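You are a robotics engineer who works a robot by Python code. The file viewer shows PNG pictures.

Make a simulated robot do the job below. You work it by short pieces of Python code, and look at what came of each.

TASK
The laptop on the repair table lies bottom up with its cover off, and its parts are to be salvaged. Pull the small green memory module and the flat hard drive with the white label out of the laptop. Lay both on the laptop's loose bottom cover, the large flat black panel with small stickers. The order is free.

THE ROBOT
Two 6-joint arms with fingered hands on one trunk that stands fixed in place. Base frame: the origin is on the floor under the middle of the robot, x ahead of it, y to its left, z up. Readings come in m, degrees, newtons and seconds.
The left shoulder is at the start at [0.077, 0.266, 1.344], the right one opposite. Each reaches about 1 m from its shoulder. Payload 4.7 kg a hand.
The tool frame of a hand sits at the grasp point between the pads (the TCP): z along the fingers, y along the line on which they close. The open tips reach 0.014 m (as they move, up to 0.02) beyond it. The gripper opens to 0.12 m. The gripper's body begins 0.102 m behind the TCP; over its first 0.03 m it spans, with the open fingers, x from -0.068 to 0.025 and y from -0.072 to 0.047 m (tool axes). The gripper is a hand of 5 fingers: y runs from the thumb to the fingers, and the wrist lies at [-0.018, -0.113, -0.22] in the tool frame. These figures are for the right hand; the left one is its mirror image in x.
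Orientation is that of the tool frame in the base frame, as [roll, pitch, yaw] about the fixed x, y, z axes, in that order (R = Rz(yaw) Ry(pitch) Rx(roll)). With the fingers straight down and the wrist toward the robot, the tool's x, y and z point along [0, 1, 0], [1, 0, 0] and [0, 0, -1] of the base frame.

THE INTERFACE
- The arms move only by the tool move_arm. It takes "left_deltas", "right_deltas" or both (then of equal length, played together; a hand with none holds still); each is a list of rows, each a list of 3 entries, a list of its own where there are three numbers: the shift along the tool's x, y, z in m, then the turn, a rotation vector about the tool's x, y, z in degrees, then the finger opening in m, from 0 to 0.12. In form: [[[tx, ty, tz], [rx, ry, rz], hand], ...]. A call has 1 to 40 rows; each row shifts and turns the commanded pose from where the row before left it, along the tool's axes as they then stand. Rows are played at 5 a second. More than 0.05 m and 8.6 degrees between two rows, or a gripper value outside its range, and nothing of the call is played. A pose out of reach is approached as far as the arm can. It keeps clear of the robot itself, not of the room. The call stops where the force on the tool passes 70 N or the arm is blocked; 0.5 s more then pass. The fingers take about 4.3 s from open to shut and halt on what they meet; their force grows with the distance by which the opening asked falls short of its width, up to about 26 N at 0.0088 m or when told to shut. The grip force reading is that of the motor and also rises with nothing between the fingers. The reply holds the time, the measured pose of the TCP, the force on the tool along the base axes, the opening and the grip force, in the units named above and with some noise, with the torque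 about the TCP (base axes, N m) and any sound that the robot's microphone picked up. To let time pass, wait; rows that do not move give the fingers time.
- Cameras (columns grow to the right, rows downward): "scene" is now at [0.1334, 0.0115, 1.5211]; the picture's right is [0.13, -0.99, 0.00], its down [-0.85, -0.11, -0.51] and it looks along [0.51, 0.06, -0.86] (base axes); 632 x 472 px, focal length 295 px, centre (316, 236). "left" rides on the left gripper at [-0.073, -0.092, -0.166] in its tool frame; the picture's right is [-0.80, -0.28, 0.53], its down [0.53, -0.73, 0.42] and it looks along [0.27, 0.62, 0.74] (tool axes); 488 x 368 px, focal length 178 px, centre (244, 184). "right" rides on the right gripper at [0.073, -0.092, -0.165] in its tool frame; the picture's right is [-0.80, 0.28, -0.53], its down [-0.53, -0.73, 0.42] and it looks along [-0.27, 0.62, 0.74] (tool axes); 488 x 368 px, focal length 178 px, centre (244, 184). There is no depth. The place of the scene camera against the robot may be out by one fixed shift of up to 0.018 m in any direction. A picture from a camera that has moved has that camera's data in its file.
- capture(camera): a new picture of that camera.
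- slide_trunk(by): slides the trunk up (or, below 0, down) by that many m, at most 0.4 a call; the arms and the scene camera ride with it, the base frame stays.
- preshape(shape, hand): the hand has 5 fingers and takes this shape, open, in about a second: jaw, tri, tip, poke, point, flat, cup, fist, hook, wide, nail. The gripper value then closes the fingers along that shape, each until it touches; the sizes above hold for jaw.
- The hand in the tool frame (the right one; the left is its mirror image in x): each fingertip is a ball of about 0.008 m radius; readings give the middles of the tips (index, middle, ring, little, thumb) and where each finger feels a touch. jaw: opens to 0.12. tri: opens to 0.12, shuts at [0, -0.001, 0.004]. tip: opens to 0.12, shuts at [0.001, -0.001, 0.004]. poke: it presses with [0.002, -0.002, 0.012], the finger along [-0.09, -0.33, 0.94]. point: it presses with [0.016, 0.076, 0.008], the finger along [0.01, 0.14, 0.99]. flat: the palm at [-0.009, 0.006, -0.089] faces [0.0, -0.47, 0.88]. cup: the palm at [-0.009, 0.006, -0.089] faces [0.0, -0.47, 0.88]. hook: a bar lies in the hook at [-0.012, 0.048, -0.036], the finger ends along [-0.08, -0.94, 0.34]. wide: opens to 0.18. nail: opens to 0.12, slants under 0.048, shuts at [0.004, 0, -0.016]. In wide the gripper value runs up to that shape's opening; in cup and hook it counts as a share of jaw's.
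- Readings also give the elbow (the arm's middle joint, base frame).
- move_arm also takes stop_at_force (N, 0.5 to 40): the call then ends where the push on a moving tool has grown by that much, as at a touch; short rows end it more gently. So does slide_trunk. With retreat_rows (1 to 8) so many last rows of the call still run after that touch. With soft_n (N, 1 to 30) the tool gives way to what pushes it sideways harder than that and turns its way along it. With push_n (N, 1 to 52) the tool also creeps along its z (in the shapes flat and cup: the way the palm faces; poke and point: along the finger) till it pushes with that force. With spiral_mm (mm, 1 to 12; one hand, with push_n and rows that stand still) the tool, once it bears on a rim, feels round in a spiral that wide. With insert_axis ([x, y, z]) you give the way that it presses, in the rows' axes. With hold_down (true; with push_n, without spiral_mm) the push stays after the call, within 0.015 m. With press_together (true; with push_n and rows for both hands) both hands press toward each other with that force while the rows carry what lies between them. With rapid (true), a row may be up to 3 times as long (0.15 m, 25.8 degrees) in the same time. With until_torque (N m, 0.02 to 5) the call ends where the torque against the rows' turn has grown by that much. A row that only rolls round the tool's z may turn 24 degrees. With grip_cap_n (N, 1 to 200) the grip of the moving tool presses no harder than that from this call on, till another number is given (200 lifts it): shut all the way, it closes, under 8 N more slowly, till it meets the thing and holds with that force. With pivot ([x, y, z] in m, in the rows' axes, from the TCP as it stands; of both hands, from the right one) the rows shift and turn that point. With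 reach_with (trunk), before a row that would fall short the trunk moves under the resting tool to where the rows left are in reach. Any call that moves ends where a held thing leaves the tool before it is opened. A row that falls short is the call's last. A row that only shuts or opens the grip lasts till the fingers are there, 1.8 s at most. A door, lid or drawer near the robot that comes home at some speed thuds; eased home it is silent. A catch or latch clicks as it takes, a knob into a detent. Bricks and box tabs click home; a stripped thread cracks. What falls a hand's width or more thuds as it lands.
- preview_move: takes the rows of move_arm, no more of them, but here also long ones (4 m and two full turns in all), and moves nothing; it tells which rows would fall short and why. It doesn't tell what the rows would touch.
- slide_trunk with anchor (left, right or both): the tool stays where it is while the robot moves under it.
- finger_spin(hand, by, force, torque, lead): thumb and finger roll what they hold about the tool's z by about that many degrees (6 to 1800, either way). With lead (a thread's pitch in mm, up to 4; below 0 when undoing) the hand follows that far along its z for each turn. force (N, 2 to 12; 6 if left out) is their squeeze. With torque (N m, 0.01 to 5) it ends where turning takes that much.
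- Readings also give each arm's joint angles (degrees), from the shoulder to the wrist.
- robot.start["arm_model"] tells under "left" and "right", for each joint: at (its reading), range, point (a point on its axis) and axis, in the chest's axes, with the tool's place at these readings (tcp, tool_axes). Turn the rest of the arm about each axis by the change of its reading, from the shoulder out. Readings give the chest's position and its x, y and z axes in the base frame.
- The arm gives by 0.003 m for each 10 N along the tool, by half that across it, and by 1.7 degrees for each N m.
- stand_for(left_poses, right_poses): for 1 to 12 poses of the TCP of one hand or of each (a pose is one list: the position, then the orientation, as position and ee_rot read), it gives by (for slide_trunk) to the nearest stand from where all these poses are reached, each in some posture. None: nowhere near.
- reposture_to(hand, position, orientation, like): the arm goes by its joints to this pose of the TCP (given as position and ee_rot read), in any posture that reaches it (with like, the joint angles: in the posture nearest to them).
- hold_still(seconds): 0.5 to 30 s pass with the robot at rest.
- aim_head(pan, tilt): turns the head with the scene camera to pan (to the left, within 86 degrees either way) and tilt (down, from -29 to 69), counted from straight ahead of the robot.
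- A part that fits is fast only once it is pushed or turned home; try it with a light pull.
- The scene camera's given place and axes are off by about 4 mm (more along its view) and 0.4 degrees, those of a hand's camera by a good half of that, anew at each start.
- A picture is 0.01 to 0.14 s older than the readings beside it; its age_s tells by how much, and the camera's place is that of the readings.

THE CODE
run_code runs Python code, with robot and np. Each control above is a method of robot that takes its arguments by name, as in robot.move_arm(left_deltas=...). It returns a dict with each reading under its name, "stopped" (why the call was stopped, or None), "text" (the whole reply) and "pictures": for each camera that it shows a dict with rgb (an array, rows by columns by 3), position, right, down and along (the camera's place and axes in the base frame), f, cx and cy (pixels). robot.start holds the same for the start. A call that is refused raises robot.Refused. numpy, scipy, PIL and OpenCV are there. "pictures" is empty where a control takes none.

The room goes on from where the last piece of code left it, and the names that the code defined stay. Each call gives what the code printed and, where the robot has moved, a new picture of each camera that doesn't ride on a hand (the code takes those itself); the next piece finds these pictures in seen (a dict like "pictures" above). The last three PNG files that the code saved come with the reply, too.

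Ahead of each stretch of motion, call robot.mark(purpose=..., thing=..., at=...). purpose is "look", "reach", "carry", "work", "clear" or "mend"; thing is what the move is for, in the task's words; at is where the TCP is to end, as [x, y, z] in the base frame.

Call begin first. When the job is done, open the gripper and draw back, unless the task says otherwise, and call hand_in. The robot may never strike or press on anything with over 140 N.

Request:
begin()

```text
The code runs in /workdir/runs/start0.
clock: 0.0
left_position: [0.618, 0.3477, 0.9461]
left_ee_rot: [180.0, 0.2, 90.0]
left_ft_force: [-0.1, 0.8, -0.3]
left_torque: [0.0, -0.02, 0.02]
left_gripper_width: 0.1194
left_grip_force: 0.0
left_shape: jaw
left_fingertips: [[-0.007, 0.0676, 0.0038], [0.0124, 0.0681, 0.0048], [0.0333, 0.0693, 0.0003], [0.0507, 0.0671, -0.0216], [-0.0001, -0.0689, 0.003]]
left_joint angles: [17.9, 24.7, 0.0, 114.8, 20.7, -93.2, 14.6]
left_elbow: [0.2382, 0.4338, 0.9872]
right_position: [0.7008, -0.1097, 1.1275]
right_ee_rot: [180.0, 0.0, 90.0]
right_ft_force: [0.7, -0.4, -0.2]
right_torque: [-0.04, -0.02, -0.01]
right_gripper_width: 0.1195
right_grip_force: 0.0
right_shape: jaw
right_fingertips: [[0.0068, 0.0681, 0.004], [-0.0125, 0.0683, 0.0052], [-0.0328, 0.0693, 0.0001], [-0.051, 0.0669, -0.0224], [0.0001, -0.0682, 0.0033]]
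right_joint angles: [49.0, -3.5, 0.0, 105.6, -7.4, -115.7, 11.1]
right_elbow: [0.4108, -0.1926, 1.0801]
trunk travel left (down, up): [-0.82, 0.12]
chest position: [0.0067, 0.0019, 1.3433]
chest axes: [[1.0, -0.0002, -0.0043], [0.0002, 1.0, -0.0012], [0.0043, 0.0012, 1.0]]
head pan, tilt: [7.2, 59.1]
at 0 s; pictures: scene
```

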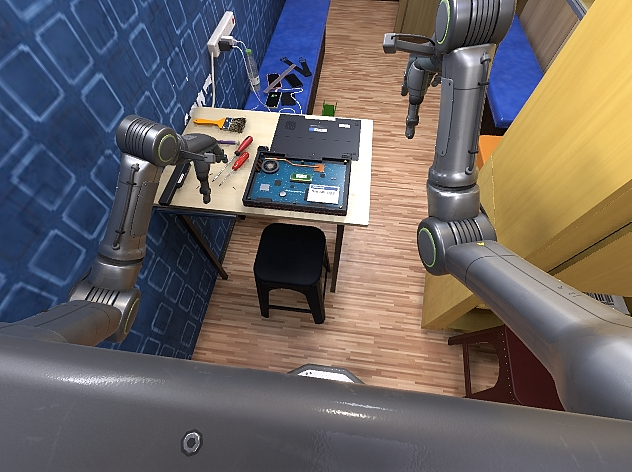

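```python
from PIL import Image
import os
def save(p,name,box=None,s=1):
    im=Image.fromarray(np.asarray(p['rgb']).astype(np.uint8))
    if box: im=im.crop(box)
    if s!=1: im=im.resize((int(im.width*s),int(im.height*s)),Image.BICUBIC)
    im.save(name)
print(robot.start.keys())
P0=robot.start['pictures']['scene']
print({k:v for k,v in P0.items() if k!='rgb'})
save(P0,'a.png',(220,95,390,235),6)
L0=robot.capture(camera='left')['pictures']['left']; R0=robot.capture(camera='right')['pictures']['right']
save(L0,'l.png',s=2);save(R0,'r.png',s=2)
print({k:v for k,v in L0.items() if k!='rgb'});print({k:v for k,v in R0.items() if k!='rgb'})
print(robot.start['arm_model'])
```

```text
dict_keys(['stopped', 'text', 'clock', 'left_position', 'left_ee_rot', 'left_ft_force', 'left_torque', 'left_gripper_width', 'left_grip_force', 'left_shape', 'left_fingertips', 'left_joint angles', 'left_elbow', 'right_position', 'right_ee_rot', 'right_ft_force', 'right_torque', 'right_gripper_width', 'right_grip_force', 'right_shape', 'right_fingertips', 'right_joint angles', 'right_elbow', 'trunk travel left (down, up)', 'chest position', 'chest axes', 'head pan, tilt', 'pictures', 'arm_model'])
{'position': array([0.1334, 0.0115, 1.5211]), 'right': array([ 1.254e-01, -9.921e-01,  6.000e-04]), 'down': array([-0.8535, -0.1082, -0.5097]), 'along': array([ 0.5058,  0.0634, -0.8603]), 'f': 294.9, 'cx': 316.0, 'cy': 236.0, 'age_s': 0.043}
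{'position': array([0.5267, 0.2749, 1.114 ]), 'right': array([-0.2801, -0.8043, -0.5242]), 'down': array([-0.733 ,  0.5317, -0.4242]), 'along': array([ 0.6199,  0.2653, -0.7385]), 'f': 177.6, 'cx': 244.0, 'cy': 184.0, 'age_s': 0.026}
{'position': array([ 0.6088, -0.0352,  1.2925]), 'right': array([ 0.28  , -0.8035,  0.5253]), 'down': array([-0.7329, -0.5323, -0.4236]), 'along': array([ 0.62  , -0.2664, -0.738 ]), 'f': 177.6, 'cx': 244.0, 'cy': 184.0, 'age_s': 0.022}
{'left': {'at': [17.95, 24.73, 0.0, 114.82, 20.69, -93.25, 14.64], 'range': [[-66.0, 170.0], [-23.0, 147.0], [0.0, 0.0], [2.0, 144.0], [-164.0, 164.0], [-115.0, 115.0], [-172.0, 172.0]], 'point': [[0.0642, 0.1897, 0.0008], [0.0711, 0.2649, 0.002], [0.1107, 0.3168, -0.1082], [0.2339, 0.4349, -0.3557], [0.3323, 0.4192, -0.311], [0.4947, 0.3631, -0.1709], [0.5282, 0.3631, -0.2145]], 'axis': [[0.0013, -0.955, -0.2967], [0.9501, -0.0914, 0.2984], [0.0, 0.0, 0.0], [0.0422, -0.9097, -0.4131], [-0.7325, 0.253, -0.632], [-0.2006, -0.9674, -0.1548], [-0.608, -0.0009, 0.7939]], 'slides': [False, False, False, False, False, False, False], 'tcp': [0.6099, 0.3455, -0.3903], 'tool_axes': [[0.0, 1.0, 0.0012], [1.0, 0.0, 0.0078], [0.0078, 0.0012, -1.0]]}, 'right': {'at': [48.96, -3.46, 0.0, 105.59, -7.43, -115.68, 11.1], 'range': [[-66.0, 170.0], [-23.0, 147.0], [0.0, 0.0], [2.0, 144.0], [-164.0, 164.0], [-115.0, 115.0], [-172.0, 172.0]], 'point': [[0.0642, -0.1929, 0.0004], [0.0811, -0.2662, 0.0077], [0.1718, -0.2462, -0.0804], [0.4048, -0.1923, -0.2626], [0.4784, -0.1676, -0.1857], [0.5758, -0.1295, 0.0098], [0.6092, -0.1294, -0.0339]], 'axis': [[-0.0013, -0.9557, 0.2944], [-0.6535, -0.222, -0.7237], [0.0, 0.0, 0.0], [0.2658, -0.9625, 0.0553], [0.439, 0.1719, 0.8819], [0.1525, -0.9815, 0.1155], [0.6077, 0.001, -0.7941]], 'slides':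 [False, False, False, False, False, False, False], 'tcp': [0.6908, -0.1113, -0.2096], 'tool_axes': [[0.0004, 1.0, 0.0015], [1.0, -0.0004, 0.0074], [0.0075, 0.0015, -1.0]]}}
at 0 s; pictures: a.png, l.png, r.png
```

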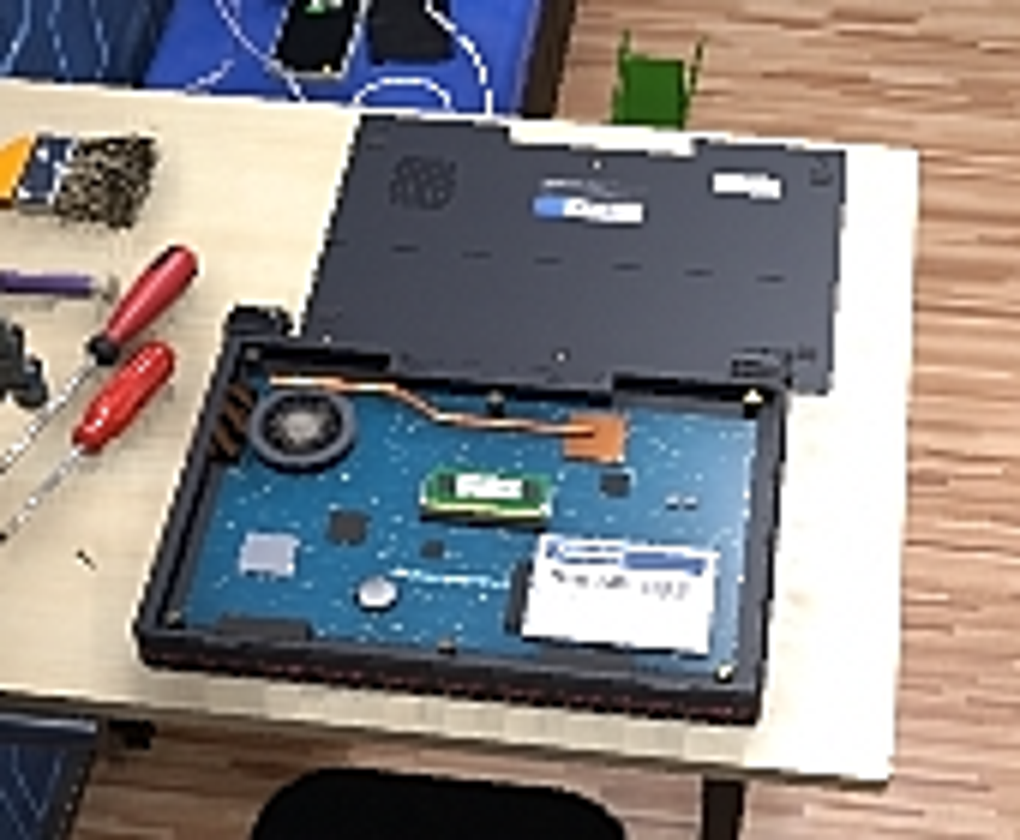

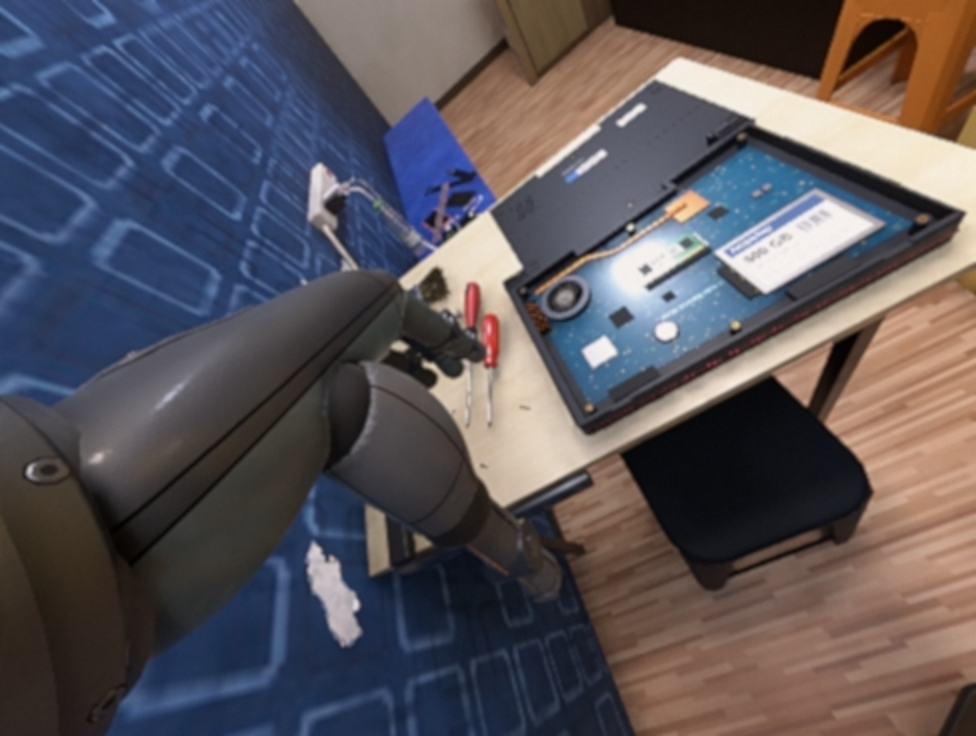

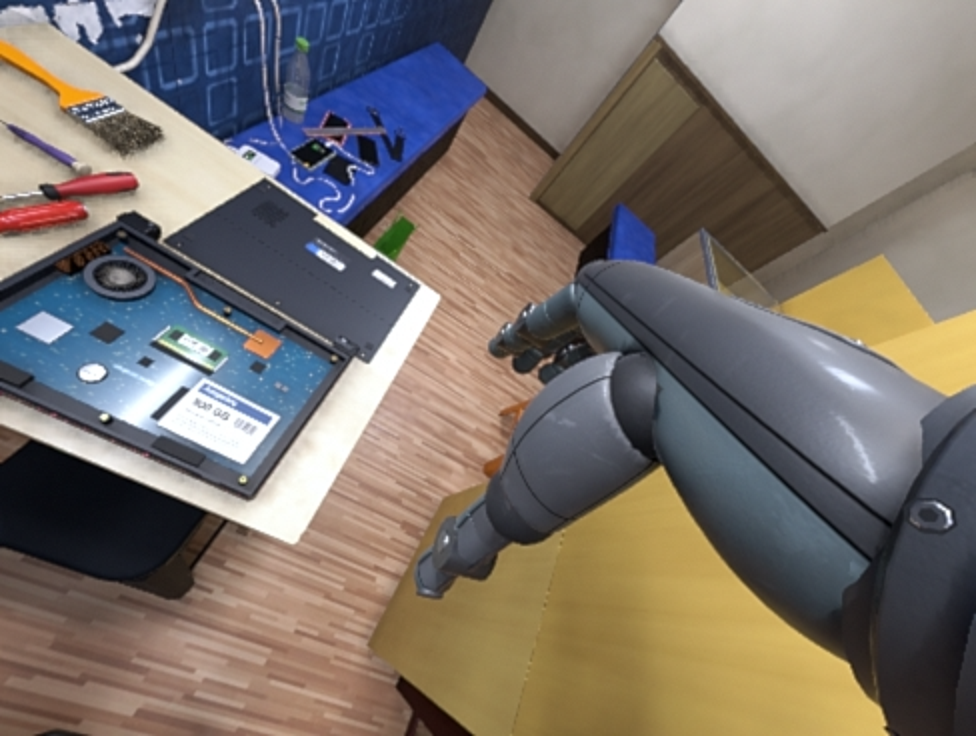

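```python
def avg(cam,n=8):
    ps=[robot.capture(camera=cam)['pictures'][cam] for _ in range(n)]
    p=dict(ps[-1]); p['rgb']=np.mean([np.asarray(q['rgb'],float) for q in ps],0)
    for k in ['position','right','down','along']: p[k]=np.mean([q[k] for q in ps],0)
    return p
P0=avg('scene');L0=avg('left');R0=avg('right')
save(P0,'a.png',(275,155,355,215),12)
save(L0,'l.png',(290,70,470,190),6)
save(R0,'r.png',(50,140,170,250),8)
```

```text
at 0 s; pictures: a.png, l.png, r.png
```

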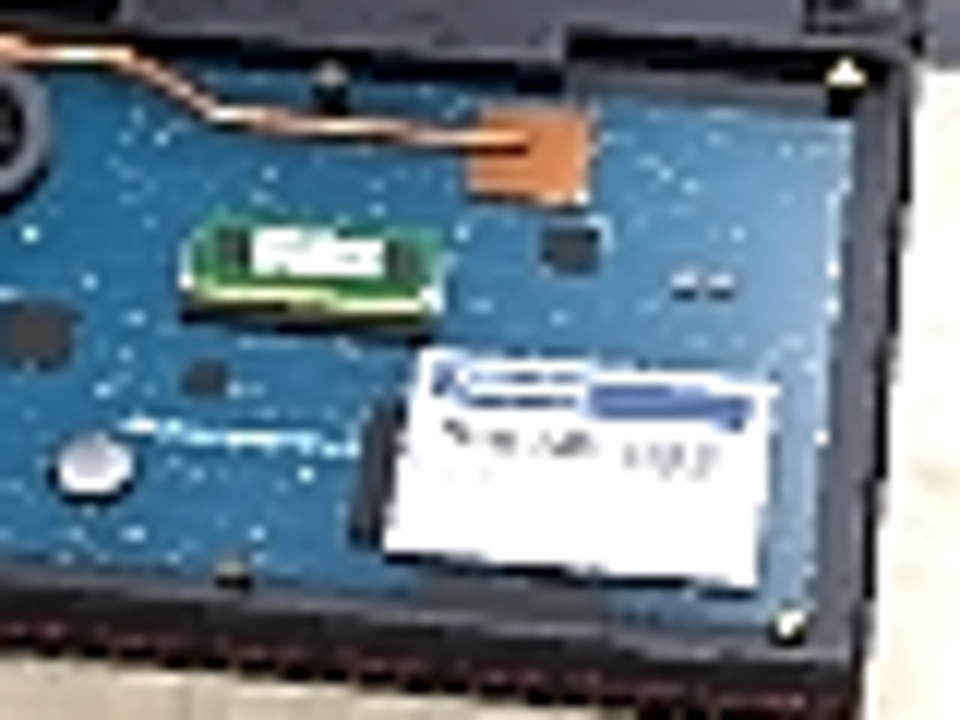

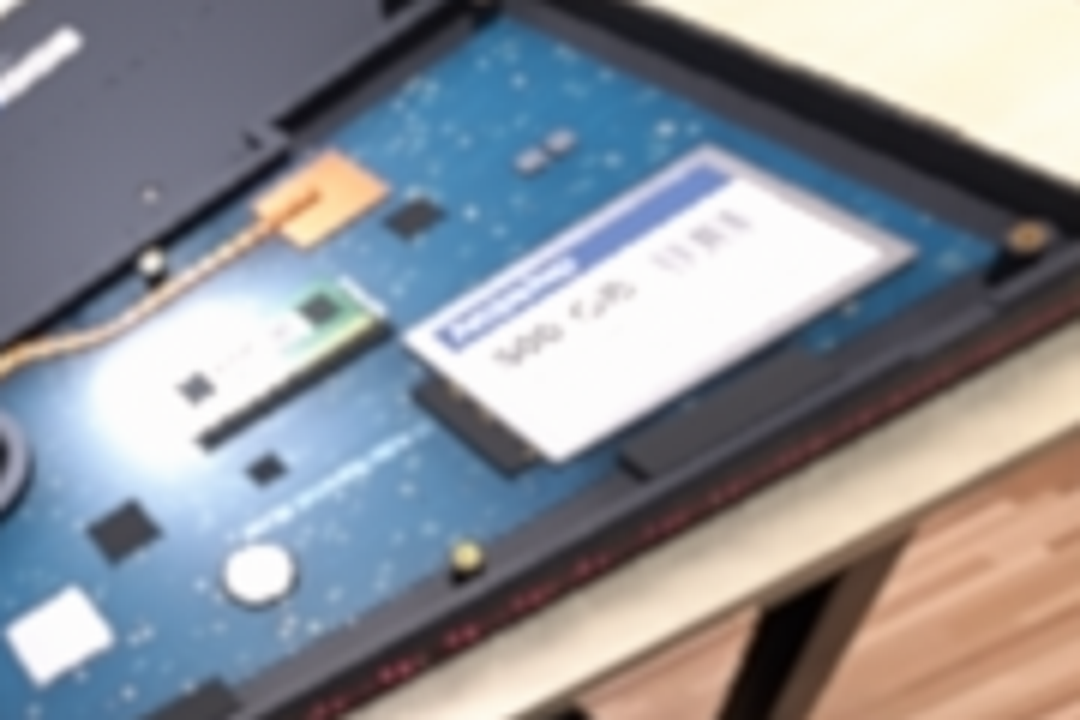

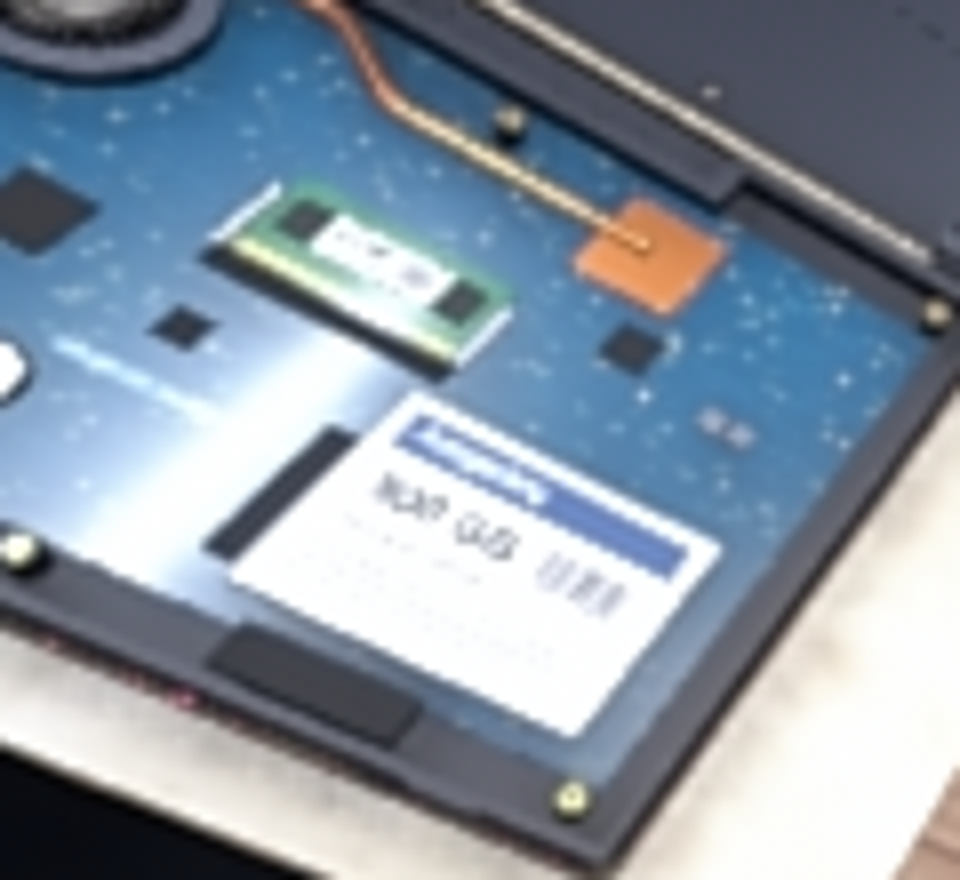

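```python
def ray(p,u,v):
    d=np.array(p['along'])+(u-p['cx'])/p['f']*np.array(p['right'])+(v-p['cy'])/p['f']*np.array(p['down'])
    return np.array(p['position']),d/np.linalg.norm(d)
def tri(obs):
    A=np.zeros((3,3));b=np.zeros(3);rs=[ray(*o) for o in obs]
    for o,d in rs:
        M=np.eye(3)-np.outer(d,d);A+=M;b+=M@o
    x=np.linalg.solve(A,b)
    return x,[float(np.linalg.norm(np.cross(x-o,d))) for o,d in rs]
def onz(p,u,v,z):
    o,d=ray(p,u,v);return o+d*(z-o[2])/d[2]
def proj(p,X):
    d=np.array(X)-p['position'];z=d@p['along']
    return p['cx']+p['f']*(d@p['right'])/z,p['cy']+p['f']*(d@p['down'])/z
np.set_printoptions(precision=4,suppress=True,linewidth=150)
S=lambda x,y:(P0,275+x/12,155+y/12)
Lf=lambda x,y:(L0,290+x/6,70+y/6)
Rf=lambda x,y:(R0,50+x/8,140+y/8)
pts={'hdd far left':(S(422,347),Lf(402,338),Rf(412,391)),
'hdd far right':(S(778,383),Lf(708,143),Rf(724,545)),
'hdd near right':(S(752,587),Lf(920,250),Rf(572,738)),
'hdd near left':(S(383,548),Lf(556,463),Rf(229,574)),
'screw nr':(S(790,625),Lf(1028,236),Rf(571,799)),
'screw nm':(S(233,572),Lf(466,555),Rf(18,548)),
'screw fm':(S(331,75),Lf(151,262),Rf(510,120)),
'chip':(S(572,248),Lf(414,217),Rf(632,348)),
'chip2':(S(205,378),Lf(266,468),Rf(183,327)),
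'chip3':(S(35,335),Lf(124,531),Rf(30,210)),
'ramchipR':(S(405,260),Lf(319,308),Rf(461,300)),
'ramchipL':(S(233,248),Lf(196,388),Rf(305,218)),
}
for k,o in pts.items():
    print(k,tri(o)[0],np.array(tri(o)[1]),' LR',tri(o[1:])[0],np.array(tri(o[1:])[1]))
S2=lambda x,y:(P0,220+x/6,95+y/6)
L2=lambda x,y:(L0,x/2,y/2);R2=lambda x,y:(R0,x/2,y/2)
for k,o in {'cover fr':(S2(846,152),L2(657,81),R2(420,285)),'cover fl':(S2(360,114),L2(490,211),R2(266,177)),'cover nr':(S2(829,393),L2(755,120),R2(368,363)),'table fr':(S2(918,152),L2(677,58),R2(440,297)),'sticker':(S2(747,185),L2(631,115),R2(384,278))}.items():
    print(k,tri(o)[0],np.array(tri(o)[1]),' LR',tri(o[1:])[0],np.array(tri(o[1:])[1]))
```

```text
hdd far left [0.775  0.1195 0.7703] [0.0087 0.002  0.0071]  LR [0.7728 0.1242 0.7773] [0.0011 0.0011]
hdd far right [0.7767 0.0194 0.7684] [0.0075 0.0014 0.0072]  LR [0.7744 0.0247 0.7764] [0.0018 0.0018]
hdd near right [0.7058 0.0199 0.7683] [0.007  0.0017 0.0067]  LR [0.7045 0.0252 0.7763] [0.0011 0.0011]
hdd near left [0.7068 0.1196 0.7673] [0.0076 0.001  0.0068]  LR [0.7055 0.1238 0.7745] [0.0015 0.0015]
screw nr [0.6903 0.009  0.7739] [0.007  0.0018 0.0066]  LR [0.6892 0.0146 0.7819] [0.0008 0.0008]
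screw nm [0.6904 0.1579 0.7738] [0.0088 0.0024 0.0071]  LR [0.6892 0.1619 0.7824] [0.0006 0.0006]
screw fm [0.8679 0.1581 0.7776] [0.0088 0.0027 0.0064]  LR [0.8658 0.1619 0.7836] [0.001 0.001]
chip [0.8232 0.0827 0.7635] [0.0086 0.0017 0.0075]  LR [0.8206 0.0875 0.7712] [0.0016 0.0016]
chip2 [0.7623 0.1781 0.7649] [0.0088 0.0024 0.0068]  LR [0.7606 0.1817 0.7723] [0.001 0.001]
chip3 [0.7715 0.228  0.7658] [0.0094 0.0026 0.007 ]  LR [0.7701 0.2313 0.7728] [0.0013 0.0013]
ramchipR [0.8073 0.1288 0.7696] [0.009  0.0017 0.0076]  LR [0.8049 0.1333 0.7768] [0.0018 0.0018]
ramchipL [0.8064 0.1774 0.7701] [0.0093 0.0024 0.0073]  LR [0.8045 0.1812 0.7773] [0.0015 0.0015]
cover fr [ 1.1433 -0.035   0.7487] [0.0073 0.0034 0.0101]  LR [ 1.1371 -0.0297  0.7551] [0.0062 0.0062]
cover fl [1.1372 0.2902 0.7557] [0.0089 0.0015 0.0083]  LR [1.139  0.2936 0.758 ] [0.004 0.004]
cover nr [ 0.9273 -0.0352  0.7471] [0.0087 0.0023 0.0079]  LR [ 0.9226 -0.0286  0.7566] [0.0018 0.0018]
table fr [ 1.1568 -0.0817  0.7447] [0.0091 0.0019 0.008 ]  LR [ 1.1486 -0.0744  0.7535] [0.002 0.002]
sticker [1.1045 0.0287 0.7496] [0.0092 0.001  0.0084]  LR [1.0995 0.0339 0.7568] [0.003 0.003]
at 0 s; pictures: none, as the robot has not moved
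```

```python
from scipy.spatial.transform import Rotation as Rot
Rdown=np.array([[0,1,0],[1,0,0],[0,0,-1.]])
def Rt(tilt=0,yaw=0,side=0):
    # tilt: fingers lean forward (about tool x); side: about tool y; yaw about base z
    return Rot.from_euler('z',yaw,degrees=True).as_matrix()@Rot.from_euler('y',-tilt,degrees=True).as_matrix()@Rot.from_euler('x',side,degrees=True).as_matrix()@Rdown
def eul(R): return Rot.from_matrix(R).as_euler('xyz',degrees=True)
def pose(p,R): return [float(v) for v in list(p)+list(eul(R))]
for hand,y in (('left',0.22),('left',0.12),('right',0.04)):
  for x in (0.94,0.96,0.98,1.0):
    for t in (0,10,20):
        try:
            r=robot.stand_for(**{hand+'_poses':[pose([x,y,0.765],Rt(t))]})
            print(hand,x,y,t,r['text'][:150].replace('\n',' | '))
        except robot.Refused as e: print('ref',e)
import cv2
def ortho(p,z,x0,x1,y0,y1,res=0.00025):
    xs=np.arange(x1,x0,-res);ys=np.arange(y1,y0,-res)
    X,Y=np.meshgrid(xs,ys,indexing='ij')
    D=np.stack([X,Y,np.full_like(X,z)],-1)-p['position']
    zz=D@p['along'];u=p['cx']+p['f']*(D@p['right'])/zz-0.5;v=p['cy']+p['f']*(D@p['down'])/zz-0.5
    return np.clip(cv2.remap(np.asarray(p['rgb'],np.float32),u.astype(np.float32),v.astype(np.float32),cv2.INTER_CUBIC),0,255).astype(np.uint8)
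Image.fromarray(ortho(R0,0.776,0.65,0.92,-0.02,0.25)).save('r.png')
```

```text
left 0.94 0.22 0 by: None
left 0.94 0.22 10 by: -0.4
left 0.94 0.22 20 by: -0.4
left 0.96 0.22 0 by: None
left 0.96 0.22 10 by: None
left 0.96 0.22 20 by: -0.4
left 0.98 0.22 0 by: None
left 0.98 0.22 10 by: None
left 0.98 0.22 20 by: None
left 1.0 0.22 0 by: None
left 1.0 0.22 10 by: None
left 1.0 0.22 20 by: None
left 0.94 0.12 0 by: None
left 0.94 0.12 10 by: None
left 0.94 0.12 20 by: -0.4
left 0.96 0.12 0 by: None
left 0.96 0.12 10 by: None
left 0.96 0.12 20 by: -0.4
left 0.98 0.12 0 by: None
left 0.98 0.12 10 by: None
left 0.98 0.12 20 by: None
left 1.0 0.12 0 by: None
left 1.0 0.12 10 by: None
left 1.0 0.12 20 by: None
right 0.94 0.04 0 by: None
right 0.94 0.04 10 by: None
right 0.94 0.04 20 by: None
right 0.96 0.04 0 by: None
right 0.96 0.04 10 by: None
right 0.96 0.04 20 by: None
right 0.98 0.04 0 by: None
right 0.98 0.04 10 by: None
right 0.98 0.04 20 by: None
right 1.0 0.04 0 by: None
right 1.0 0.04 10 by: None
right 1.0 0.04 20 by: None
at 0 s; pictures: scene, r.png
```

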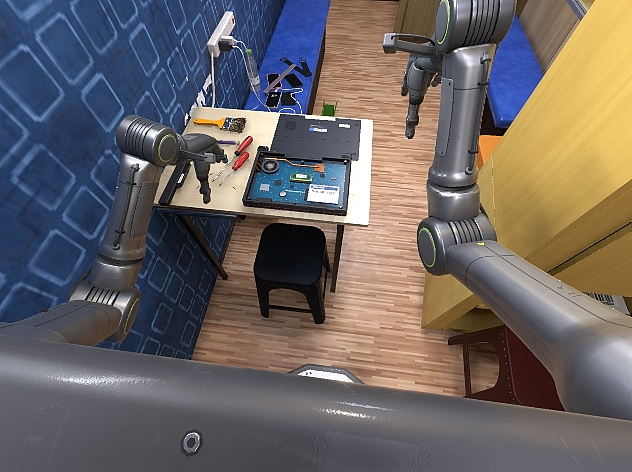

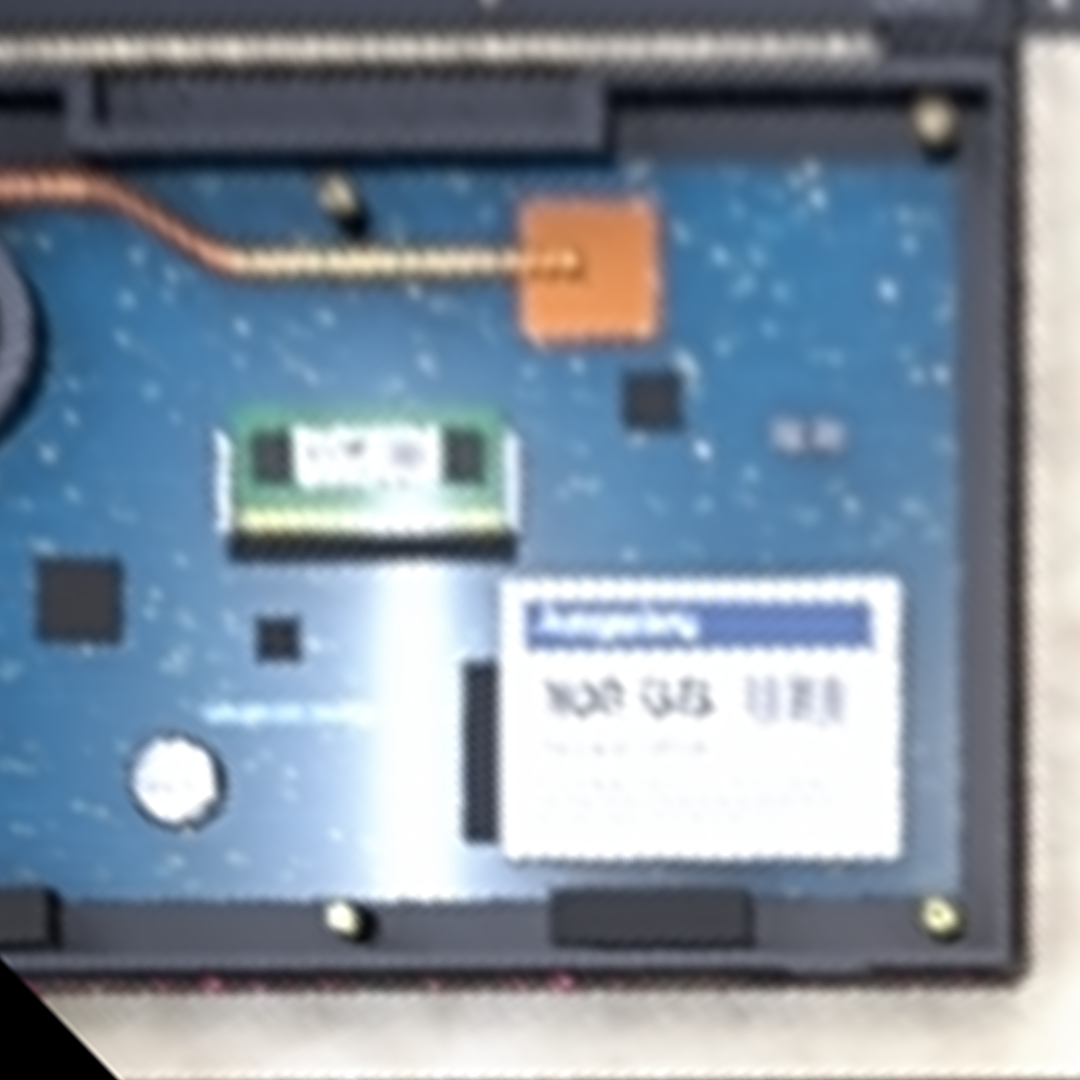

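```python
from scipy.optimize import least_squares, minimize
AM=robot.start['arm_model']
CH0=np.array(robot.start['chest position']);CA=np.array(robot.start['chest axes']).T
def fk(hand,q,dz=0):
    m=AM[hand];R=np.eye(3);t=np.zeros(3);P=[]
    for i in range(7):
        a=np.array(m['axis'][i]);p=np.array(m['point'][i])
        P.append(CH0+[0,0,dz]+CA@(R@p+t))
        if np.linalg.norm(a)<.5: continue
        Ri=Rot.from_rotvec(a/np.linalg.norm(a)*np.radians(q[i]-m['at'][i])).as_matrix()
        t=R@(p-Ri@p)+t;R=R@Ri
    return CH0+[0,0,dz]+CA@(R@np.array(m['tcp'])+t),CA@R@np.array(m['tool_axes']).T,np.array(P)
print(fk('left',AM['left']['at']))
def bounds(h):
    b=np.array(AM[h]['range'],float);b[2]=[-1e-6,1e-6];return b
def maxx(hand,y,z,R,dz):
    b=bounds(hand)
    def con(q):
        p,Rr,_=fk(hand,q*100,dz);return np.r_[p[1]-y,p[2]-z,Rot.from_matrix(Rr.T@R).as_rotvec()*0.2]
    r=minimize(lambda q:-fk(hand,q*100,dz)[0][0],np.array([60,5,0,40,0,-70,0])/100,bounds=b/100,constraints={'type':'eq','fun':con},method='SLSQP')
    return -r.fun,r.x*100,np.abs(con(r.x)).max()
for t in (0,10,20):
  for dz in (-0.25,-0.3,-0.35,-0.4,-0.45):
    print(t,dz,maxx('left',0.22,0.765,Rt(t),dz))
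for y in (0.1,0.15,0.2,0.25):print(y,maxx('left',y,0.765,Rt(0),-0.35))
Image.fromarray(np.hstack([ortho(R0,0.756,0.65,1.2,-0.1,0.4,0.001),ortho(L0,0.756,0.65,1.2,-0.1,0.4,0.001)])).save('r.png')
```

```text
(array([0.615 , 0.3468, 0.95  ]), array([[ 0.0002,  1.    ,  0.0035],
       [ 1.    , -0.0002, -0.    ],
       [ 0.    ,  0.0035, -1.    ]]), array([[0.0709, 0.1916, 1.3436],
       [0.0779, 0.2668, 1.3447],
       [0.117 , 0.3185, 1.2342],
       [0.2392, 0.4363, 0.9861],
       [0.3377, 0.4207, 1.0304],
       [0.5007, 0.3647, 1.1698],
       [0.5341, 0.3646, 1.1261]]))
0 -0.25 (np.float64(0.9512015065372048), array([ 77.1684,  12.6367,   0.    ,   9.8026,  13.436 , -48.9021,   4.5388]), np.float64(2.292057710295836e-09))
0 -0.3 (np.float64(0.9580257198683653), array([ 80.7339,  13.7628,  -0.    ,   9.8063,  14.029 , -52.6142,   4.2918]), np.float64(1.6444293426953749e-09))
0 -0.35 (np.float64(0.9615715889228335), array([ 84.2699,  14.8876,  -0.    ,   9.8057,  14.5194, -56.3019,   4.078 ]), np.float64(1.554107675882932e-09))
0 -0.4 (np.float64(0.9618839962192492), array([ 87.7922,  16.0114,  -0.    ,   9.8053,  14.9153, -59.9834,   3.8912]), np.float64(1.206666072617324e-09))
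0 -0.45 (np.float64(0.9589668702479492), array([ 91.3188,  17.1348,  -0.    ,   9.8037,  15.2225, -63.6731,   3.7257]), np.float64(1.1442240765990874e-09))
10 -0.25 (np.float64(0.9834526977691062), array([ 75.5024,  12.1169,   0.    ,   9.816 ,  11.7846, -37.2271,   5.664 ]), np.float64(3.2001253286173537e-08))
10 -0.3 (np.float64(0.9918155526877187), array([ 79.0904,  13.2438,  -0.    ,   9.8152,  12.6032, -40.9469,   5.2158]), np.float64(2.5019294941364123e-08))
10 -0.35 (np.float64(0.9968648855128754), array([ 82.6405,  14.3692,  -0.    ,   9.8101,  13.2754, -44.6362,   4.8433]), np.float64(2.3244431990310233e-08))
10 -0.4 (np.float64(0.9986652626263561), array([ 86.1692,  15.4934,   0.    ,   9.8043,  13.8218, -48.3123,   4.5276]), np.float64(1.9811503021438526e-08))
10 -0.45 (np.float64(0.9972393090781029), array([ 89.6916,  16.6169,   0.    ,   9.8034,  14.2559, -51.9936,   4.2567]), np.float64(1.3752248034792913e-08))
20 -0.25 (np.float64(1.0089978696389712), array([ 73.3981,  11.4617,   0.    ,   9.8023,   8.7959, -25.1115,   8.0841]), np.float64(1.955985517998471e-08))
20 -0.3 (np.float64(1.019333236520374), array([ 77.0177,  12.5896,  -0.    ,   9.8025,  10.1874, -28.8415,   7.0995]), np.float64(7.129745516198938e-09))
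20 -0.35 (np.float64(1.0262967762643498), array([ 80.5864,  13.7157,   0.    ,   9.8026,  11.2761, -32.538 ,   6.3452]), np.float64(3.1955353918533547e-09))
20 -0.4 (np.float64(1.029979235441961), array([ 84.1164,  14.8405,  -0.    ,   9.8185,  12.1367, -36.2243,   5.7496]), np.float64(2.9353743882798433e-07))
20 -0.45 (np.float64(1.03042710095782), array([ 87.6393,  15.9643,   0.    ,   9.8172,  12.8228, -39.8964,   5.2599]), np.float64(1.8757452069362301e-07))
0.1 (np.float64(0.9483020366083886), array([ 86.8319,   6.1057,  -0.    ,   9.7991,   7.3763, -57.1455,  14.8808]), np.float64(1.57036959824719e-09))
0.15 (np.float64(0.9561922678463), array([ 85.7658,   9.7848,   0.    ,   9.8012,  10.2939, -56.6689,  10.3774]), np.float64(2.1763710000843872e-09))
0.2 (np.float64(0.960700309436526), array([ 84.6992,  13.4333,   0.    ,   9.8044,  13.2965, -56.3715,   5.8774]), np.float64(1.7940832708340793e-09))
0.25 (np.float64(0.9618866524589593), array([ 83.6217,  17.0665,   0.    ,   9.8042,  16.376 , -56.2485,   1.3788]), np.float64(1.7408592900558517e-09))
at 0 s; pictures: r.png
```

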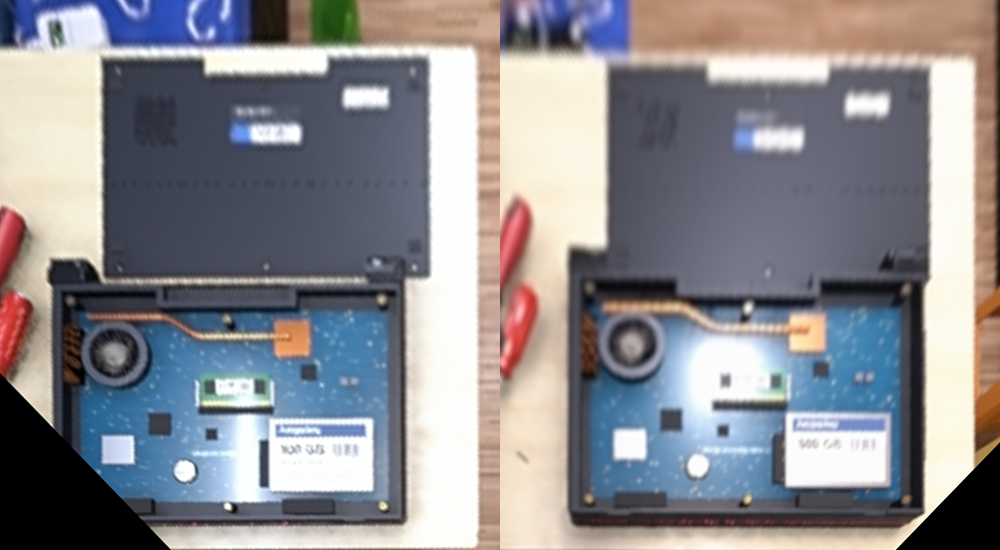

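```python
st=robot.start
def cur(r,h='left'): return np.array(r[h+'_position']),Rot.from_euler('xyz',r[h+'_ee_rot'],degrees=True).as_matrix()
def rows_from(p,R,poses):
    rows=[]
    for q,Rq,g in poses:
        rows.append([[float(v) for v in R.T@(np.array(q)-p)],[float(v) for v in Rot.from_matrix(R.T@Rq).as_rotvec(degrees=True)],float(g)])
        p,R=np.array(q),Rq
    return rows
p,R=cur(st)
for t in (0,10):
    ps=[([0.85,0.22,1.135],Rt(t),0.08)]+[([x,0.22,1.135],Rt(t),0.08) for x in np.arange(0.90,1.02,0.01)]
    r=robot.preview_move(left_deltas=rows_from(p,R,ps));print(r['text']);print(r.keys())
```

```text
left hand would fall short: row 9, 10, 11, 12, 13 (row 9: the arm is stretched; short by 0.008 m and 0.0 degrees; no clear posture reaches the last pose from here; with reach_with the robot looks for a place from which the rows are in reach)
left fingertips at the last pose, as now bent (base frame): [[1.077, 0.211, 1.132], [1.077, 0.231, 1.131], [1.078, 0.251, 1.136], [1.076, 0.269, 1.159], [0.94, 0.218, 1.133]]
dict_keys(['stopped', 'text', 'left hand would fall short', 'left fingertips at the last pose, as now bent (base frame)', 'pictures'])
left hand would fall short: row 13 (row 13: the arm is stretched; short by 0.012 m and 0.0 degrees; no clear posture reaches the last pose from here; it does with the tool turned by [0.0, -30.0, 0.0] degrees about the base axes; with reach_with the robot looks for a place from which the rows are in reach)
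left fingertips at the last pose, as now bent (base frame): [[1.076, 0.211, 1.144], [1.076, 0.231, 1.144], [1.076, 0.251, 1.149], [1.07, 0.269, 1.17], [0.941, 0.218, 1.122]]
dict_keys(['stopped', 'text', 'left hand would fall short', 'left fingertips at the last pose, as now bent (base frame)', 'pictures'])
at 0 s; pictures: scene
```

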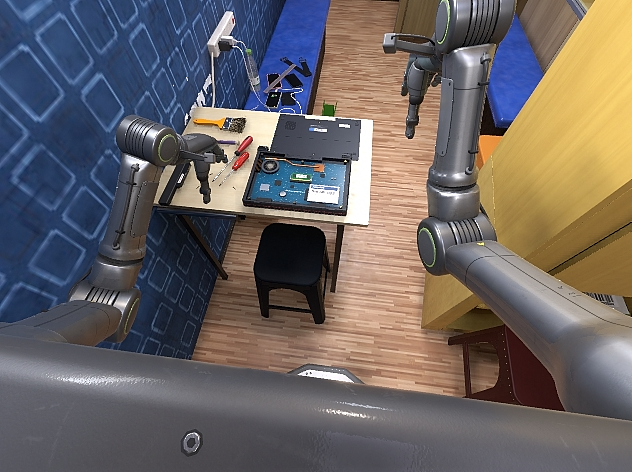

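```python
def ik(hand,p,R,dz,q0=(50,5,0,80,0,-80,10)):
    b=bounds(hand);b[5]=[-140,140]
    def f(q):
        pp,Rr,_=fk(hand,q,dz);return np.r_[pp-p,Rot.from_matrix(Rr.T@R).as_rotvec()*0.2]
    r=least_squares(f,np.array(q0,float),bounds=(b[:,0],b[:,1]),xtol=1e-12,ftol=1e-12,gtol=1e-12)
    return r.x.round(1),round(float(np.abs(r.fun).max()),4),fk(hand,r.x,dz)[2][3]
for dz in (-0.28,-0.32):
    for pp,t in (([0.80,0.157,0.87],0),([0.80,0.157,0.78],0),([0.74,0.07,0.78],0),([0.74,0.07,0.84],0),([0.968,0.225,0.765],5),([0.968,0.225,0.80],5),([0.955,0.12,0.76],5),([0.95,0.12,0.76],3)):
        print(dz,pp,t,ik('left',np.array(pp),Rt(t),dz))
print('cabinet foot',onz(P0,422,328,0),'table front',onz(P0,155,205,0.745),onz(P0,368,222,0.745),'stool',onz(P0,290,285,0.45))
print(robot.preview_move(left_deltas=rows_from(p,R,[([0.795,0.157,0.865],Rt(0),0.12)]))['text'])
```

```text
-0.28 [0.8, 0.157, 0.87] 0 (array([  57.8,    7.8,    0. ,   84.8,    4.9, -103.7,   14.9]), 0.0, array([0.4633, 0.2554, 0.8644]))
-0.28 [0.8, 0.157, 0.78] 0 (array([ 50.1,   4.8,   0. ,  83.3,   1.5, -94.8,  13.2]), 0.0, array([0.4286, 0.2488, 0.8122]))
-0.28 [0.74, 0.07, 0.78] 0 (array([  46.7,   -8.1,    0. ,   92.5,  -11.6, -100.7,   12. ]), 0.0, array([0.3903, 0.1622, 0.7858]))
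-0.28 [0.74, 0.07, 0.84] 0 (array([  52.5,   -6. ,    0. ,   93.9,   -9.3, -107.7,   13.3]), 0.0, array([0.4198, 0.1668, 0.8187]))
-0.28 [0.968, 0.225, 0.765] 5 (array([ 72.5,  13.4,   0. ,  23.7,  11.7, -53.1,   6.5]), 0.0003, array([0.5083, 0.2638, 0.9774]))
-0.28 [0.968, 0.225, 0.8] 5 (array([ 73.3,  14.1,   0. ,  27.8,  11.8, -58. ,   6.9]), 0.0, array([0.51  , 0.2676, 0.9846]))
-0.28 [0.955, 0.12, 0.76] 5 (array([ 73.3,   5.3,   0. ,  25.7,   2.9, -55. ,  16. ]), 0.0001, array([0.5019, 0.2047, 0.9681]))
-0.28 [0.95, 0.12, 0.76] 3 (array([ 74.4,   5.5,   0. ,  23.9,   3.9, -56.2,  15.5]), 0.0001, array([0.5039, 0.2033, 0.9763]))
-0.32 [0.8, 0.157, 0.87] 0 (array([  61.5,    9.2,    0. ,   84.4,    6.6, -107. ,   15.7]), 0.0, array([0.4777, 0.2579, 0.8519]))
-0.32 [0.8, 0.157, 0.78] 0 (array([ 53.3,   6. ,   0. ,  84.4,   2.9, -99. ,  13.9]), 0.0, array([0.4442, 0.2518, 0.7936]))
-0.32 [0.74, 0.07, 0.78] 0 (array([  50.5,   -6.7,    0. ,   93.6,  -10.1, -105.4,   12.8]), 0.0, array([0.4099, 0.1651, 0.767 ]))
-0.32 [0.74, 0.07, 0.84] 0 (array([  56.7,   -4.4,    0. ,   94. ,   -7.4, -111.9,   14.5]), 0.0, array([0.4393, 0.1707, 0.8045]))
-0.32 [0.968, 0.225, 0.765] 5 (array([ 73.5,  14.2,   0. ,  28.3,  11.9, -58.7,   7. ]), 0.0, array([0.5103, 0.268 , 0.9461]))
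-0.32 [0.968, 0.225, 0.8] 5 (array([ 75.1,  15. ,   0. ,  30.4,  12.3, -62.5,   7.1]), 0.0, array([0.5131, 0.2701, 0.9596]))
-0.32 [0.955, 0.12, 0.76] 5 (array([ 74.3,   6.1,   0. ,  30.4,   3.6, -60.6,  15.6]), 0.0, array([0.5045, 0.2081, 0.9362]))
-0.32 [0.95, 0.12, 0.76] 3 (array([ 75.3,   6.3,   0. ,  28.7,   4.5, -61.9,  15.2]), 0.0, array([0.5063, 0.207 , 0.9441]))
cabinet foot [ 0.5582 -0.4765 -0.    ] table front [0.6402 0.6043 0.745 ] [ 0.6611 -0.0873  0.745 ] stool [0.5334 0.1621 0.45  ]
every row is in reach
left fingertips at the last pose, as now bent (base frame): [[0.862, 0.149, 0.862], [0.862, 0.169, 0.861], [0.863, 0.189, 0.866], [0.861, 0.207, 0.888], [0.725, 0.156, 0.863]]
at 0 s; pictures: scene
```

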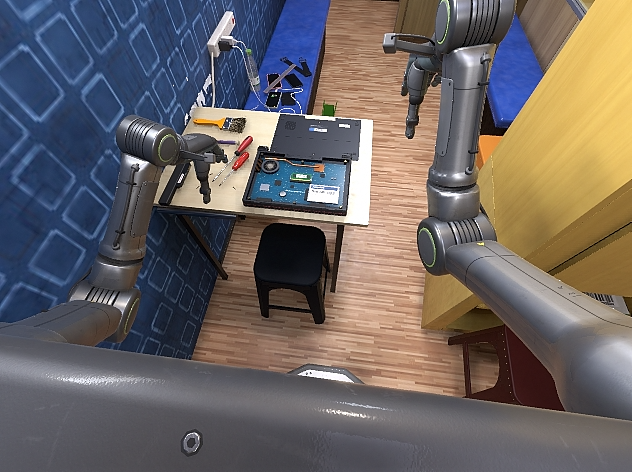

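```python
from scipy.spatial.transform import Slerp
from scipy.interpolate import BPoly
def ease(n):
    s=np.arange(1,n+1)/n;return s*s*(3-2*s)
def path(ctrl,R0_,R1_,g0,g1,n,gs=None):
    c=np.array(ctrl,float);B=BPoly(c[:,None,:],[0,1]);sl=Slerp([0,1],Rot.from_matrix([R0_,R1_]))
    return [(B(s),sl(s).as_matrix(),g0+(g1-g0)*(i+1)/n if gs is None else gs[i]) for i,s in enumerate(ease(n))]
def show(r,h='left'):
    print('stopped:',r['stopped'])
    print('\n'.join(l for l in r['text'].split('\n') if not l.startswith(('right' if h=='left' else 'left','chest axes','head'))))
pl,Rl=cur(st);pr,Rr=cur(st,'right')
lr=rows_from(pl,Rl,path([pl,[0.74,0.21,0.93],[0.79,0.162,0.85]],Rl,Rt(0),0.12,0.08,12))
rr=rows_from(pr,Rr,path([pr,[0.76,-0.17,1.12]],Rr,Rt(0,20),0.12,0.12,12))
pv=robot.preview_move(left_deltas=lr,right_deltas=rr)['text'];print(pv)
if 'every row' in pv:
    robot.mark(purpose='reach',thing='small green memory module',at=[0.79,0.162,0.85])
    st=robot.move_arm(left_deltas=lr,right_deltas=rr);show(st)
    R1=avg('right',4)
    if not st['stopped']:
        st=robot.slide_trunk(by=-0.30,anchor='left');print(st['text'])
    L2_=avg('left');R2_=avg('right');P2=avg('scene',4)
    save(L2_,'l.png',s=2.5);save(R2_,'r.png',s=2.5)
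```

```text
every row is in reach
left fingertips at the last pose, as now bent (base frame): [[0.857, 0.154, 0.847], [0.857, 0.174, 0.846], [0.858, 0.194, 0.851], [0.856, 0.212, 0.873], [0.72, 0.161, 0.848]]
right fingertips at the last pose, as now bent (base frame): [[0.82, -0.14, 1.117], [0.827, -0.159, 1.116], [0.834, -0.178, 1.121], [0.839, -0.195, 1.143], [0.694, -0.194, 1.118]]
stopped: None
clock: 3.8
left_position: [0.7899, 0.1604, 0.8517]
left_ee_rot: [-179.9, 0.2, 90.0]
left_ft_force: [0.7, -0.2, -0.2]
left_torque: [-0.03, -0.01, 0.01]
left_gripper_width: 0.0835
left_grip_force: 0.1
left_shape: jaw
left_fingertips: [[-0.0075, 0.0481, 0.0046], [0.0129, 0.0484, 0.0054], [0.0321, 0.0486, -0.0001], [0.0511, 0.0507, -0.0147], [0.0, -0.0485, 0.0037]]
left_joint angles: [36.9, 0.4, 0.0, 70.7, -3.3, -69.2, 11.4]
left_elbow: [0.3561, 0.2384, 1.0181]
left joints allow a turn about the tool's z of: [80.0, -80.0]
trunk travel left (down, up): [-0.82, 0.12]
chest position: [0.0071, 0.0002, 1.3428]
clock: 8.7
left_position: [0.7908, 0.1623, 0.8507]
left_ee_rot: [-179.9, 0.2, 90.0]
left_ft_force: [-0.6, 0.5, 0.1]
left_torque: [0.0, 0.0, 0.0]
left_gripper_width: 0.0835
left_grip_force: 0.1
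left_shape: jaw
left_fingertips: [[-0.0075, 0.0481, 0.0046], [0.0129, 0.0484, 0.0054], [0.0321, 0.0486, -0.0001], [0.0511, 0.0507, -0.0147], [-0.0003, -0.0497, 0.0039]]
left_joint angles: [56.9, 8.1, 0.0, 88.4, 5.3, -106.3, 15.0]
left_elbow: [0.4599, 0.2619, 0.8397]
right_position: [0.7569, -0.1705, 0.8221]
right_ee_rot: [-179.8, 0.0, 110.0]
right_ft_force: [0.2, -0.2, -0.5]
right_torque: [-0.01, -0.01, 0.0]
right_gripper_width: 0.1197
right_grip_force: 0.0
right_shape: jaw
right_fingertips: [[0.0068, 0.0681, 0.004], [-0.0125, 0.0683, 0.0052], [-0.0328, 0.0693, 0.0001], [-0.051, 0.0669, -0.0224], [0.0001, -0.0682, 0.0033]]
right_joint angles: [51.1, 12.1, 0.0, 93.8, 21.3, -104.6, 1.5]
right_elbow: [0.4367, -0.3009, 0.8104]
trunk travel left (down, up): [-0.52, 0.42]
chest position: [0.0048, 0.0002, 1.0435]
chest axes: [[1.0, 0.0, -0.0055], [0.0, 1.0, 0.0002], [0.0055, -0.0002, 1.0]]
head pan, tilt: [7.2, 59.1]
at 9 s; pictures: scene, l.png, r.png
```

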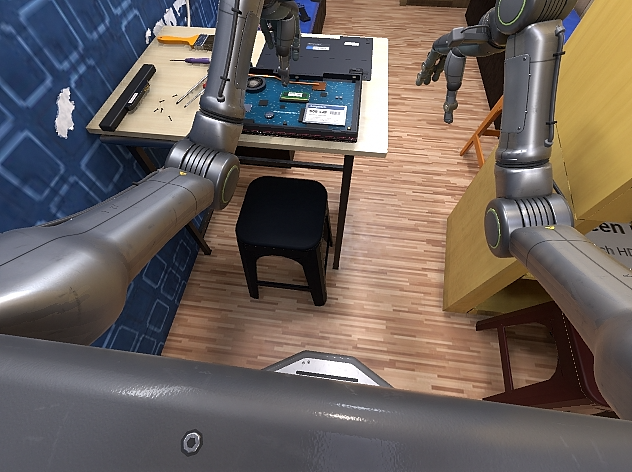

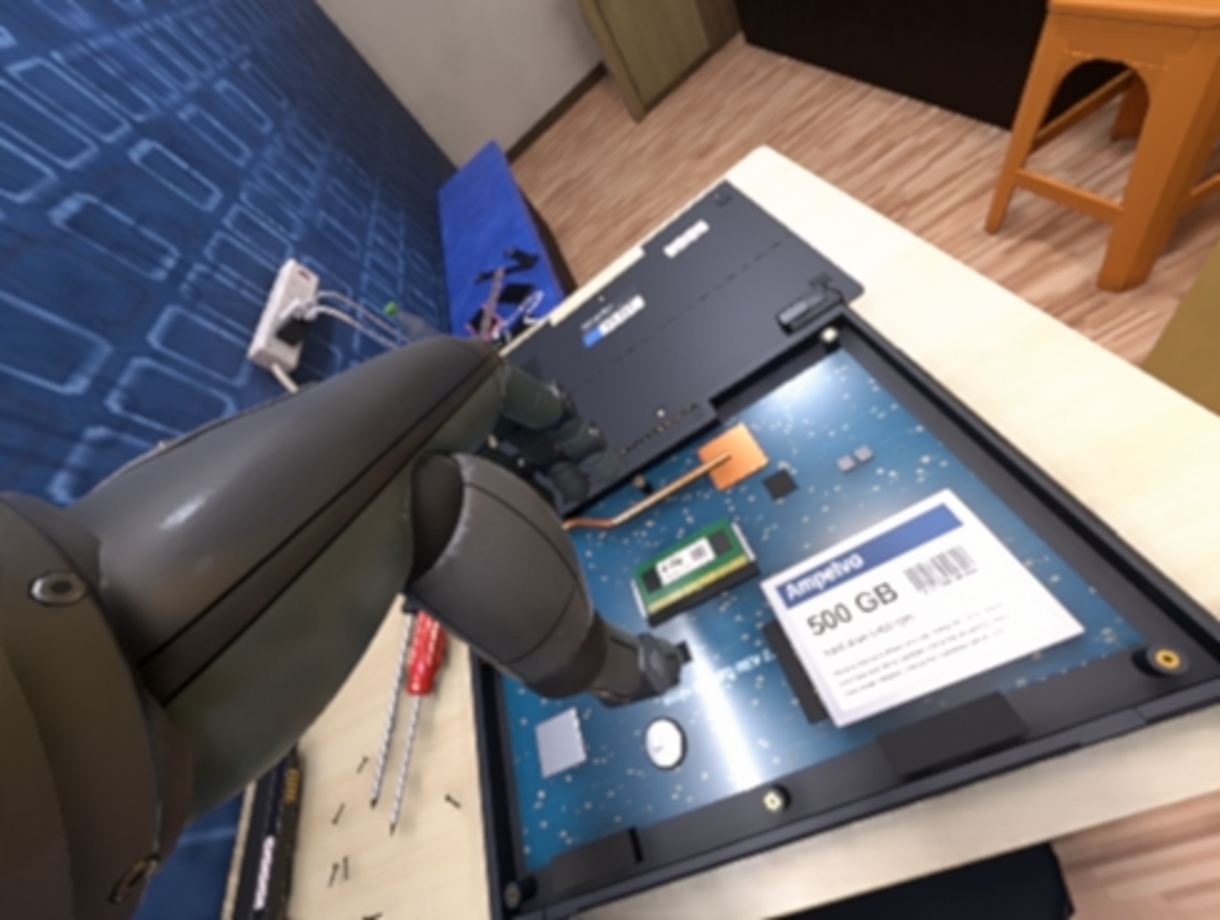

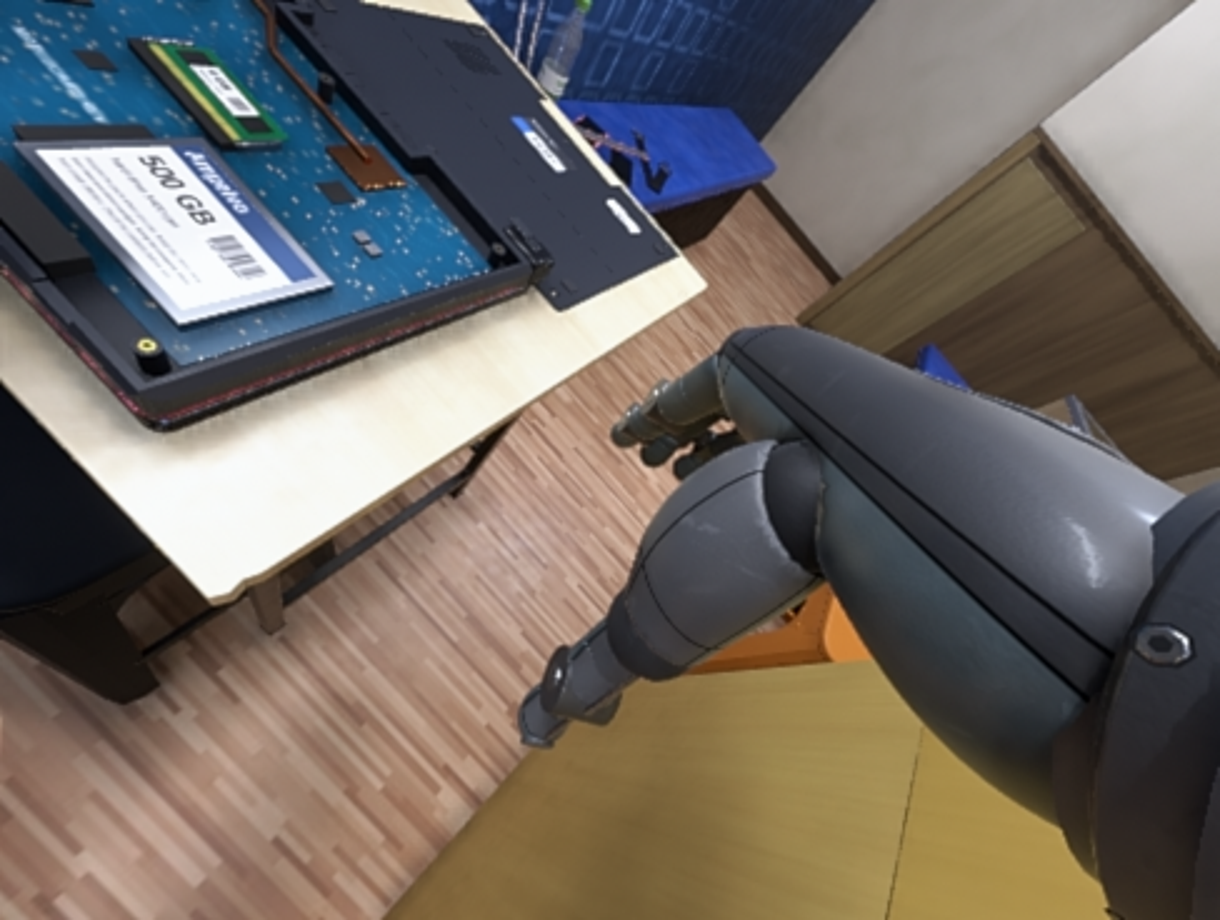

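```python
save(L2_,'l.png',(240,195,320,260),14);save(R2_,'r.png',(42,5,127,70),14);save(P2,'a.png',(270,82,360,142),12)
```

```text
at 9 s; pictures: l.png, r.png, a.png
```

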